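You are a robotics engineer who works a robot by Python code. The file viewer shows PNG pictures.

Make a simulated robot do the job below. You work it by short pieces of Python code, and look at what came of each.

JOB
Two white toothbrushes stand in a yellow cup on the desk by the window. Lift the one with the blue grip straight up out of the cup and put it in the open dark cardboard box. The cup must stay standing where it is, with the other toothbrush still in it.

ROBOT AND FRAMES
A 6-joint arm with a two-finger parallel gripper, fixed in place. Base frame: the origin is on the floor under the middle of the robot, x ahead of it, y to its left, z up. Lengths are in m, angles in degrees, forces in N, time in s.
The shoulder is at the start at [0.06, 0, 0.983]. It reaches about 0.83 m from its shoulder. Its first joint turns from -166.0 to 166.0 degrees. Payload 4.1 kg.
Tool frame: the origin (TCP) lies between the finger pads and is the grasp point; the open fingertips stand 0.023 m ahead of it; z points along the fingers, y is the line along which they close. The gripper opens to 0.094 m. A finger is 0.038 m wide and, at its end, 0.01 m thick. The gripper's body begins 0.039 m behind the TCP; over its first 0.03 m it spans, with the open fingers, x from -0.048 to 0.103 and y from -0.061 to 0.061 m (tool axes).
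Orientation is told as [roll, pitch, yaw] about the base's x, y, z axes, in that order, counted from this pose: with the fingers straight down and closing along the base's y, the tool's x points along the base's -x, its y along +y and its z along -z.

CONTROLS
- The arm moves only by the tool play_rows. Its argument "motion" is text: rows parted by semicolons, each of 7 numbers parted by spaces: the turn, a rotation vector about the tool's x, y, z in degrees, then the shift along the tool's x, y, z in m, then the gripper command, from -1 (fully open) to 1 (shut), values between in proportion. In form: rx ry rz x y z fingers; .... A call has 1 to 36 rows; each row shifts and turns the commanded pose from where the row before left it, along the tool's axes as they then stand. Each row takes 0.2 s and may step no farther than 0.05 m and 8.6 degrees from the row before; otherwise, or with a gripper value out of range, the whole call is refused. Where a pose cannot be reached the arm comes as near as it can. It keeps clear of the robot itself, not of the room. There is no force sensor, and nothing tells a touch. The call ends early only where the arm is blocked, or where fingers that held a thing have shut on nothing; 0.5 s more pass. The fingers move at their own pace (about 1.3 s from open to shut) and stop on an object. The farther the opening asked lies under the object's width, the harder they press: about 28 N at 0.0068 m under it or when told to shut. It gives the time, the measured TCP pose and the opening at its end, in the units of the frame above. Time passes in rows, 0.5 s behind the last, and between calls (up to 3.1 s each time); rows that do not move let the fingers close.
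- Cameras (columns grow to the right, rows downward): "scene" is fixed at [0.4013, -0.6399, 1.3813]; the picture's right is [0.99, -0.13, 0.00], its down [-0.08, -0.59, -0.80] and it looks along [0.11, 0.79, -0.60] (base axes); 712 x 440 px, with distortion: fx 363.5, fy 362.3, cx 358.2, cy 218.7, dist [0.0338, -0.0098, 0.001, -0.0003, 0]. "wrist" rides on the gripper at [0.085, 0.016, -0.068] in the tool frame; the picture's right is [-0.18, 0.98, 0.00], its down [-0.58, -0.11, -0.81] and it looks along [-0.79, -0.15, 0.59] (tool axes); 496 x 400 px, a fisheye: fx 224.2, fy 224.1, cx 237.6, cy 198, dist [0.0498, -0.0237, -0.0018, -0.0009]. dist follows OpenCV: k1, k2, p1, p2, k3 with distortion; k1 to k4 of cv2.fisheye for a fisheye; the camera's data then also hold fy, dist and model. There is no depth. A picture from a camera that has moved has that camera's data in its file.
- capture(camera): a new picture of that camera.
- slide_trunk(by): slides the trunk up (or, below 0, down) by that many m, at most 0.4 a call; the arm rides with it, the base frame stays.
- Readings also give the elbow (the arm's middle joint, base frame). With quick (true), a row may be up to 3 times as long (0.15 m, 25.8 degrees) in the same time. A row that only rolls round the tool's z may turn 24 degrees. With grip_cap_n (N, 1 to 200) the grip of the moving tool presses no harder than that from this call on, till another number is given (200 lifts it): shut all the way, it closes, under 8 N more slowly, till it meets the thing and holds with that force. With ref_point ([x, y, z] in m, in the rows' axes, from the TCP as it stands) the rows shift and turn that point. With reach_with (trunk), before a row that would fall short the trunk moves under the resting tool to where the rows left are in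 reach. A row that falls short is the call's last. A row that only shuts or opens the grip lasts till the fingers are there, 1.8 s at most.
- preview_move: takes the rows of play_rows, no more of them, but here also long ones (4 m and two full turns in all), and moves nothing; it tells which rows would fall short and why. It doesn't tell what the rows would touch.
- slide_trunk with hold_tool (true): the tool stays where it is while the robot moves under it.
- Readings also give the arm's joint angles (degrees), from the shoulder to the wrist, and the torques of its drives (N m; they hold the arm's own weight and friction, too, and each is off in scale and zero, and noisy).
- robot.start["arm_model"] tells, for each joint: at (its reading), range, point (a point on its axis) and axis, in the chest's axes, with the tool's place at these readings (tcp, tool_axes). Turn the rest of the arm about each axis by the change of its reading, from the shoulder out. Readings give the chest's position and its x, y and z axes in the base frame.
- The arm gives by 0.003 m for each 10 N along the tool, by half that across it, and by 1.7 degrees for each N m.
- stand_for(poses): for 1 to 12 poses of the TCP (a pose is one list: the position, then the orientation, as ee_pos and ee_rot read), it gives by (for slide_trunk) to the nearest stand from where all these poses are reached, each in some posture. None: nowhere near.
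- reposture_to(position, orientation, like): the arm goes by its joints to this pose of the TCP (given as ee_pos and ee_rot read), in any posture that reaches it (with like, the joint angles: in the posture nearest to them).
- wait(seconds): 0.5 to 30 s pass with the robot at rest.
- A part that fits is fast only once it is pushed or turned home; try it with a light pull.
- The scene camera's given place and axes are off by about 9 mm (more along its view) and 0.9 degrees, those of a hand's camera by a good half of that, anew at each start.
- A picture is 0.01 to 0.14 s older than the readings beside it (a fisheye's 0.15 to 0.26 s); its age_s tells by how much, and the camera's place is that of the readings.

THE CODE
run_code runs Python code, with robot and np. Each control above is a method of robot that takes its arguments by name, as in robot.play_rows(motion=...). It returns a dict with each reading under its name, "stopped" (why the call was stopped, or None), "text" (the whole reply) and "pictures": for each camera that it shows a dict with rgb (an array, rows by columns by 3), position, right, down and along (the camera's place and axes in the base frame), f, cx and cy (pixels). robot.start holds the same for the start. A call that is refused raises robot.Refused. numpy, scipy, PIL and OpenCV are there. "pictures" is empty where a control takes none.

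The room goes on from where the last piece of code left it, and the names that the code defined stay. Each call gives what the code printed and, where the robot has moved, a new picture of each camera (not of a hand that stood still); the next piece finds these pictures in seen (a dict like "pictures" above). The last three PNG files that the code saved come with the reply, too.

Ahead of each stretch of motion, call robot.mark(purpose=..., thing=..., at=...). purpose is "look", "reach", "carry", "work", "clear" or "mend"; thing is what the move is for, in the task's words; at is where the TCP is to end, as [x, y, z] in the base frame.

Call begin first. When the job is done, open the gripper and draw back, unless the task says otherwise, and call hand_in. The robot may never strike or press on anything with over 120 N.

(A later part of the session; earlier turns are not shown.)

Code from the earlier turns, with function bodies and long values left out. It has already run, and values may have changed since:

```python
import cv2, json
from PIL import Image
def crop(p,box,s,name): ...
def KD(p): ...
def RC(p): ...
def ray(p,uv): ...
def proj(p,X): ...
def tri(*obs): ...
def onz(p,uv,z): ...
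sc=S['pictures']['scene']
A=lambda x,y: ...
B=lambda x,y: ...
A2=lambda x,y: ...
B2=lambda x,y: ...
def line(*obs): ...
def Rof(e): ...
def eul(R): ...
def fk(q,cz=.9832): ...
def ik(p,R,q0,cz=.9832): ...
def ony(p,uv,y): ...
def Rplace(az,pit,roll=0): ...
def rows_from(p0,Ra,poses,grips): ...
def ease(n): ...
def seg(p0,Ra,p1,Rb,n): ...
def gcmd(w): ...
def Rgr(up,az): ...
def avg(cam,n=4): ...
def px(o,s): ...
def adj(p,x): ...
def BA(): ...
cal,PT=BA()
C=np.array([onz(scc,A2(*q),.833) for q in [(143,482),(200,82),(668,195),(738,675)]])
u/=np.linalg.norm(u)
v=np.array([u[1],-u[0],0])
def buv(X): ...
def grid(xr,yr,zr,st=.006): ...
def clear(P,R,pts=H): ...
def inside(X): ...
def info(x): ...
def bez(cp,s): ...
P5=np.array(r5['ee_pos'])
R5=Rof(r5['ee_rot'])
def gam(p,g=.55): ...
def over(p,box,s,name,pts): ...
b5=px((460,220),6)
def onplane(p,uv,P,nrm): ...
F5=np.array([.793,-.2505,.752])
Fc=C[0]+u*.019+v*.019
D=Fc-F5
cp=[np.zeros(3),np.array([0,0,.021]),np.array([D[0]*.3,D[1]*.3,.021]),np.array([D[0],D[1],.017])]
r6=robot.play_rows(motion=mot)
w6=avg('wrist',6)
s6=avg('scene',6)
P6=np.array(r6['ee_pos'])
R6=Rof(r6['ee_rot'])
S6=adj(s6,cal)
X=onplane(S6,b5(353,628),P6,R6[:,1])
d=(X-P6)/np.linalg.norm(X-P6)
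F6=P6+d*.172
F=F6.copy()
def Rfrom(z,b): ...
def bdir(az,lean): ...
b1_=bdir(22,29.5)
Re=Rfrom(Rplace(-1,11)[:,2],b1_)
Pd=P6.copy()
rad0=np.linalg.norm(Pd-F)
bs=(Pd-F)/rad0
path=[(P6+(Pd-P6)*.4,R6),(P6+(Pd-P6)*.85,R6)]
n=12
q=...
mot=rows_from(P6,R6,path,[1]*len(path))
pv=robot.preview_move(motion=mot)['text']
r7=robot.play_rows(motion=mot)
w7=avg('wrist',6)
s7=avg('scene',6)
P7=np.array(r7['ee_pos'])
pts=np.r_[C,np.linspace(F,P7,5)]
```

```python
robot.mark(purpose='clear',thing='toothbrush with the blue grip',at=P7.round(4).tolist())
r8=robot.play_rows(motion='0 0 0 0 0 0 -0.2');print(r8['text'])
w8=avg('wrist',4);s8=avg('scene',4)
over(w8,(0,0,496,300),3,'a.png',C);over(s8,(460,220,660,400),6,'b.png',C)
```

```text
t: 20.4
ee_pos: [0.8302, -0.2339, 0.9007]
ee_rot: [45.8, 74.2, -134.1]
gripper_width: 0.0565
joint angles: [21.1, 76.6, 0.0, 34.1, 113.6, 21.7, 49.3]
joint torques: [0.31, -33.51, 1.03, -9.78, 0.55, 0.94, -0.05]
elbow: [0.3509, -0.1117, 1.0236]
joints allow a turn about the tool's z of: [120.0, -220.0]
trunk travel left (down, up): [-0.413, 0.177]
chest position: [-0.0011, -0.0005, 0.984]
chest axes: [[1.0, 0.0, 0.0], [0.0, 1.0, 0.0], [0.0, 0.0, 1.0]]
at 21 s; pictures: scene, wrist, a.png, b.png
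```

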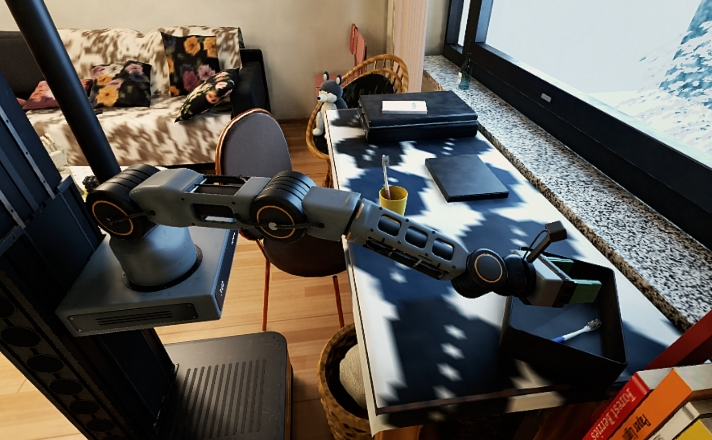

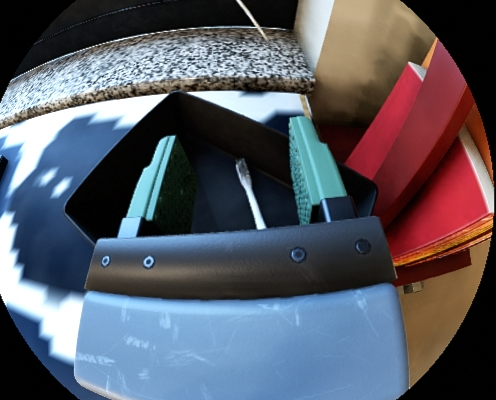

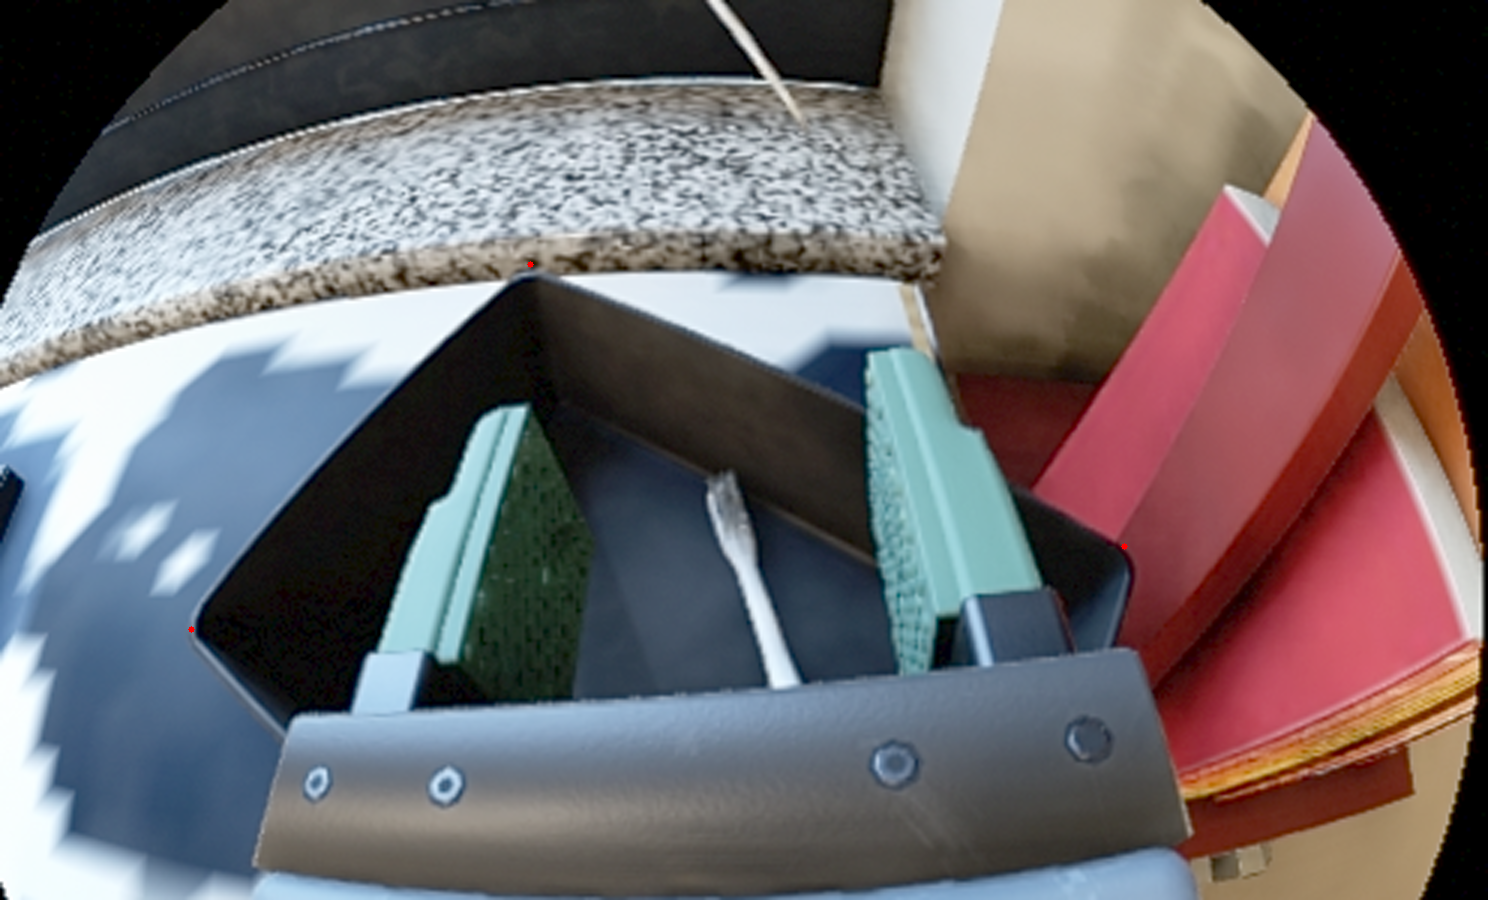

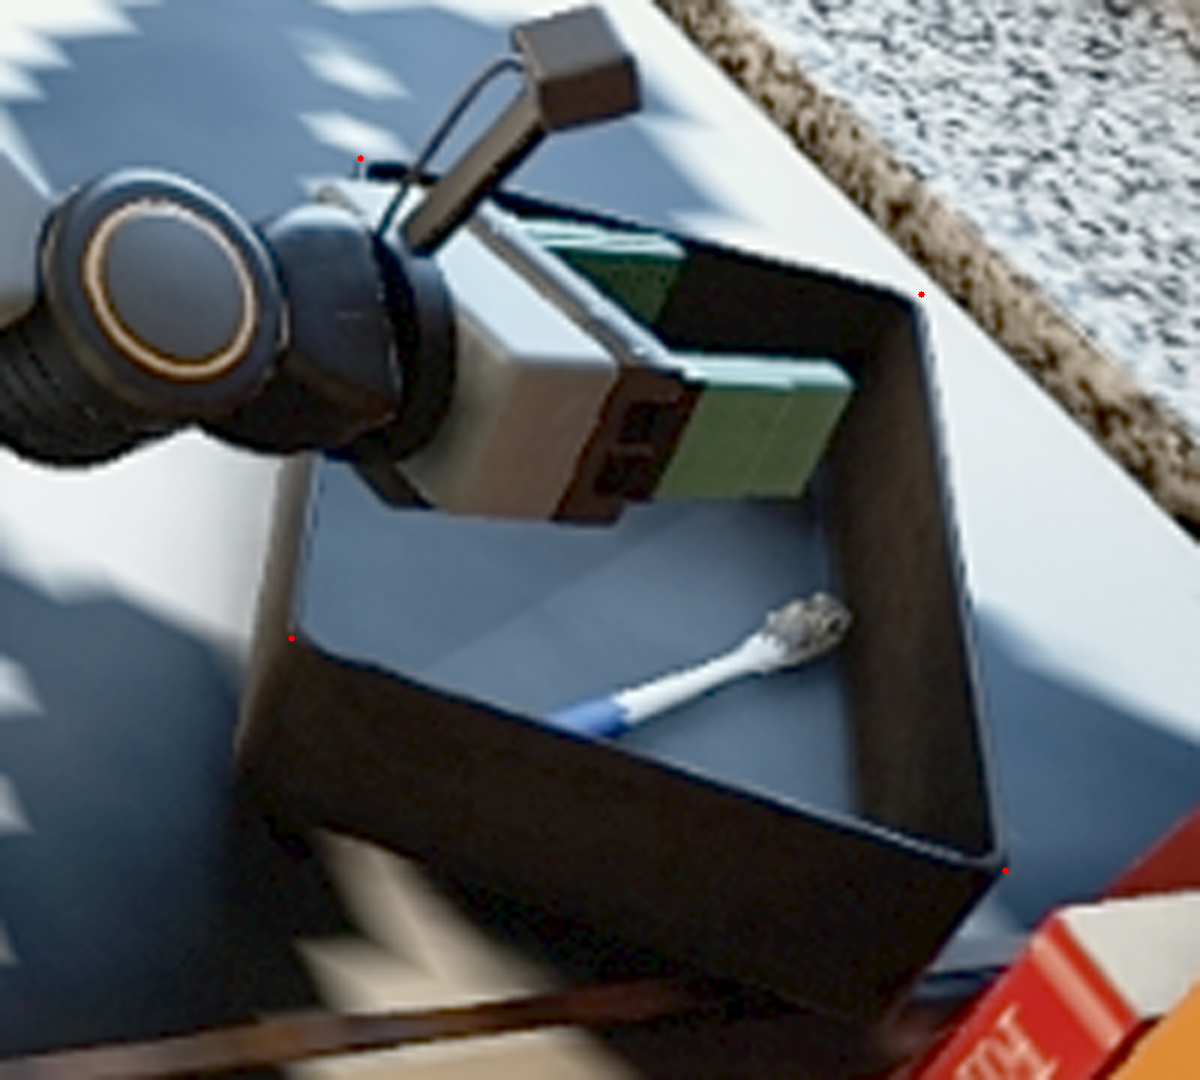

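```python
P8=np.array(r8['ee_pos']);R8=Rof(r8['ee_rot'])
Pf=P8+[-.11,.01,.13]
path=seg(P8,R8,Pf,R8,8);q=r8['joint angles']
for p,R in path:
    q,e=ik(p,R,q);print(round(clear(p,R),3),q.round(0),round(e,4));assert clear(p,R)>.02
mot=rows_from(P8,R8,path,[-1]*8);pv=robot.preview_move(motion=mot)['text'];print(pv);assert 'every row' in pv
robot.mark(purpose='clear',thing='open dark cardboard box',at=Pf.round(4).tolist())
r9=robot.play_rows(motion=mot);print(r9['text'])
s9=avg('scene',4);w9=avg('wrist',4)
over(s9,(460,220,660,400),5,'b.png',C)
im=np.hstack([sc['rgb'][140:240,360:440],s9['rgb'][140:240,360:440]])
Image.fromarray(cv2.resize(im,None,fx=7,fy=7,interpolation=cv2.INTER_CUBIC)).save('a.png')
im=np.hstack([sc['rgb'][140:240,360:440],s8['rgb'][140:240,360:440]])
Image.fromarray(cv2.resize(im,None,fx=7,fy=7,interpolation=cv2.INTER_CUBIC)).save('c.png')
```

```text
0.031 [ 21.  74.   0.  39. 117.  23.  45.] 0.0
0.044 [ 22.  68.   0.  47. 123.  24.  39.] 0.0
0.067 [ 22.  61.   0.  57. 126.  26.  35.] 0.0
0.095 [ 23.  55.   0.  65. 128.  27.  33.] 0.0
0.124 [ 23.  49.   0.  72. 128.  28.  32.] 0.0
0.146 [ 24.  44.   0.  77. 128.  29.  32.] 0.0
0.162 [ 24.  40.   0.  80. 127.  29.  33.] 0.0
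0.168 [ 24.  39.   0.  81. 127.  29.  33.] 0.0
every row is in reach
t: 22.6
ee_pos: [0.7214, -0.2227, 1.0313]
ee_rot: [45.7, 74.1, -134.3]
gripper_width: 0.0937
joint angles: [24.3, 39.2, 0.0, 81.0, 126.6, 28.9, 33.5]
joint torques: [0.71, -27.99, 0.94, -9.67, 0.45, 1.32, 0.01]
elbow: [0.2666, -0.0921, 1.2028]
joints allow a turn about the tool's z of: [140.0, -200.0]
trunk travel left (down, up): [-0.413, 0.177]
chest position: [-0.001, -0.0005, 0.984]
chest axes: [[1.0, 0.0, -0.0001], [0.0, 1.0, 0.0], [0.0001, 0.0, 1.0]]
at 23 s; pictures: scene, wrist, b.png, a.png, c.png
```

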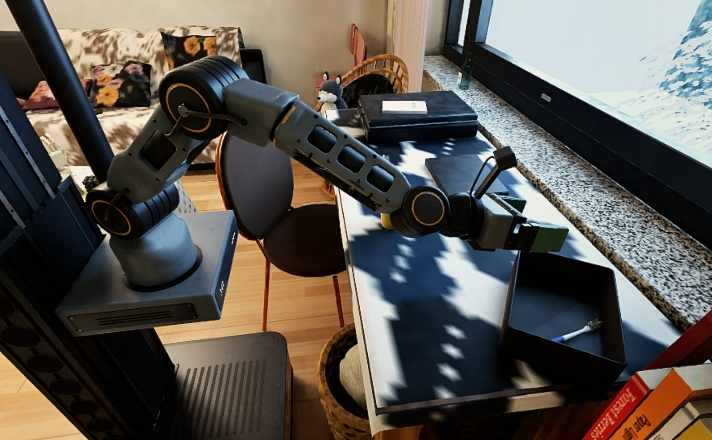

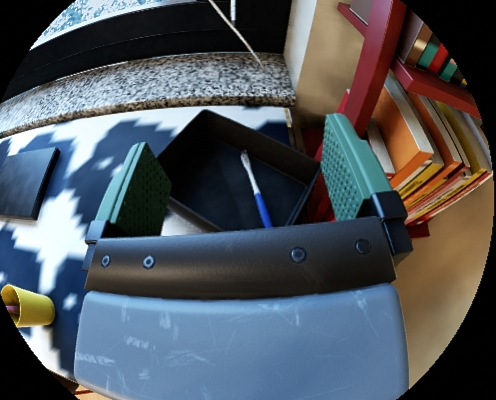

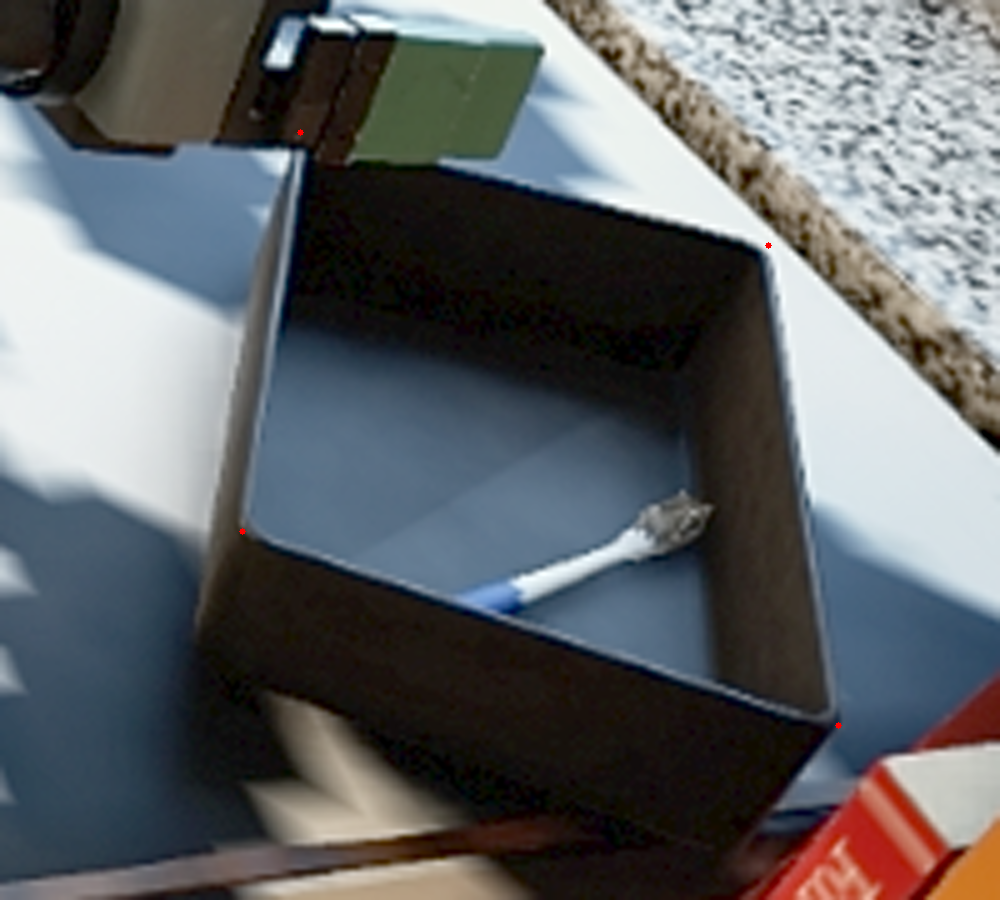

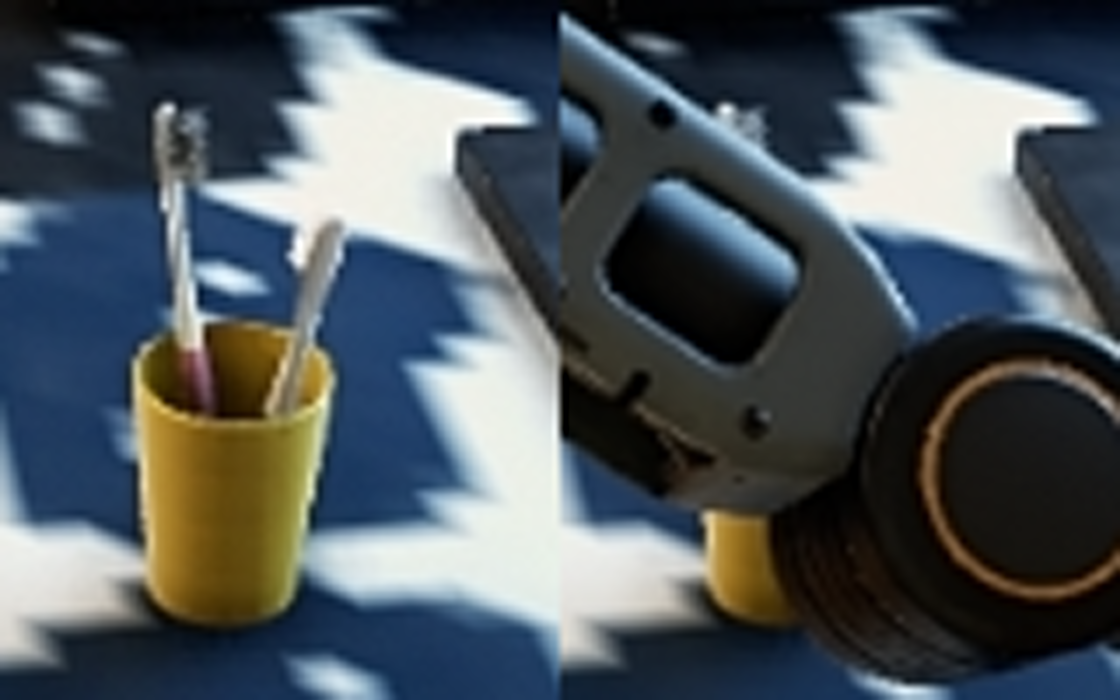

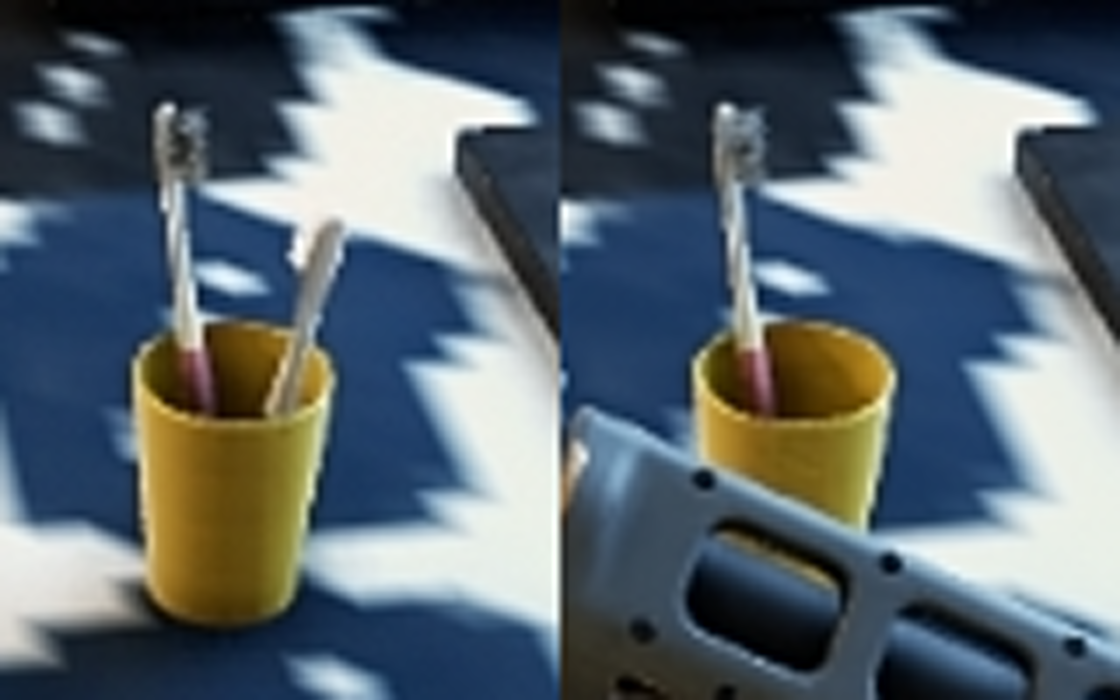

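Request:
hand_in()

```text
Handed in.
```

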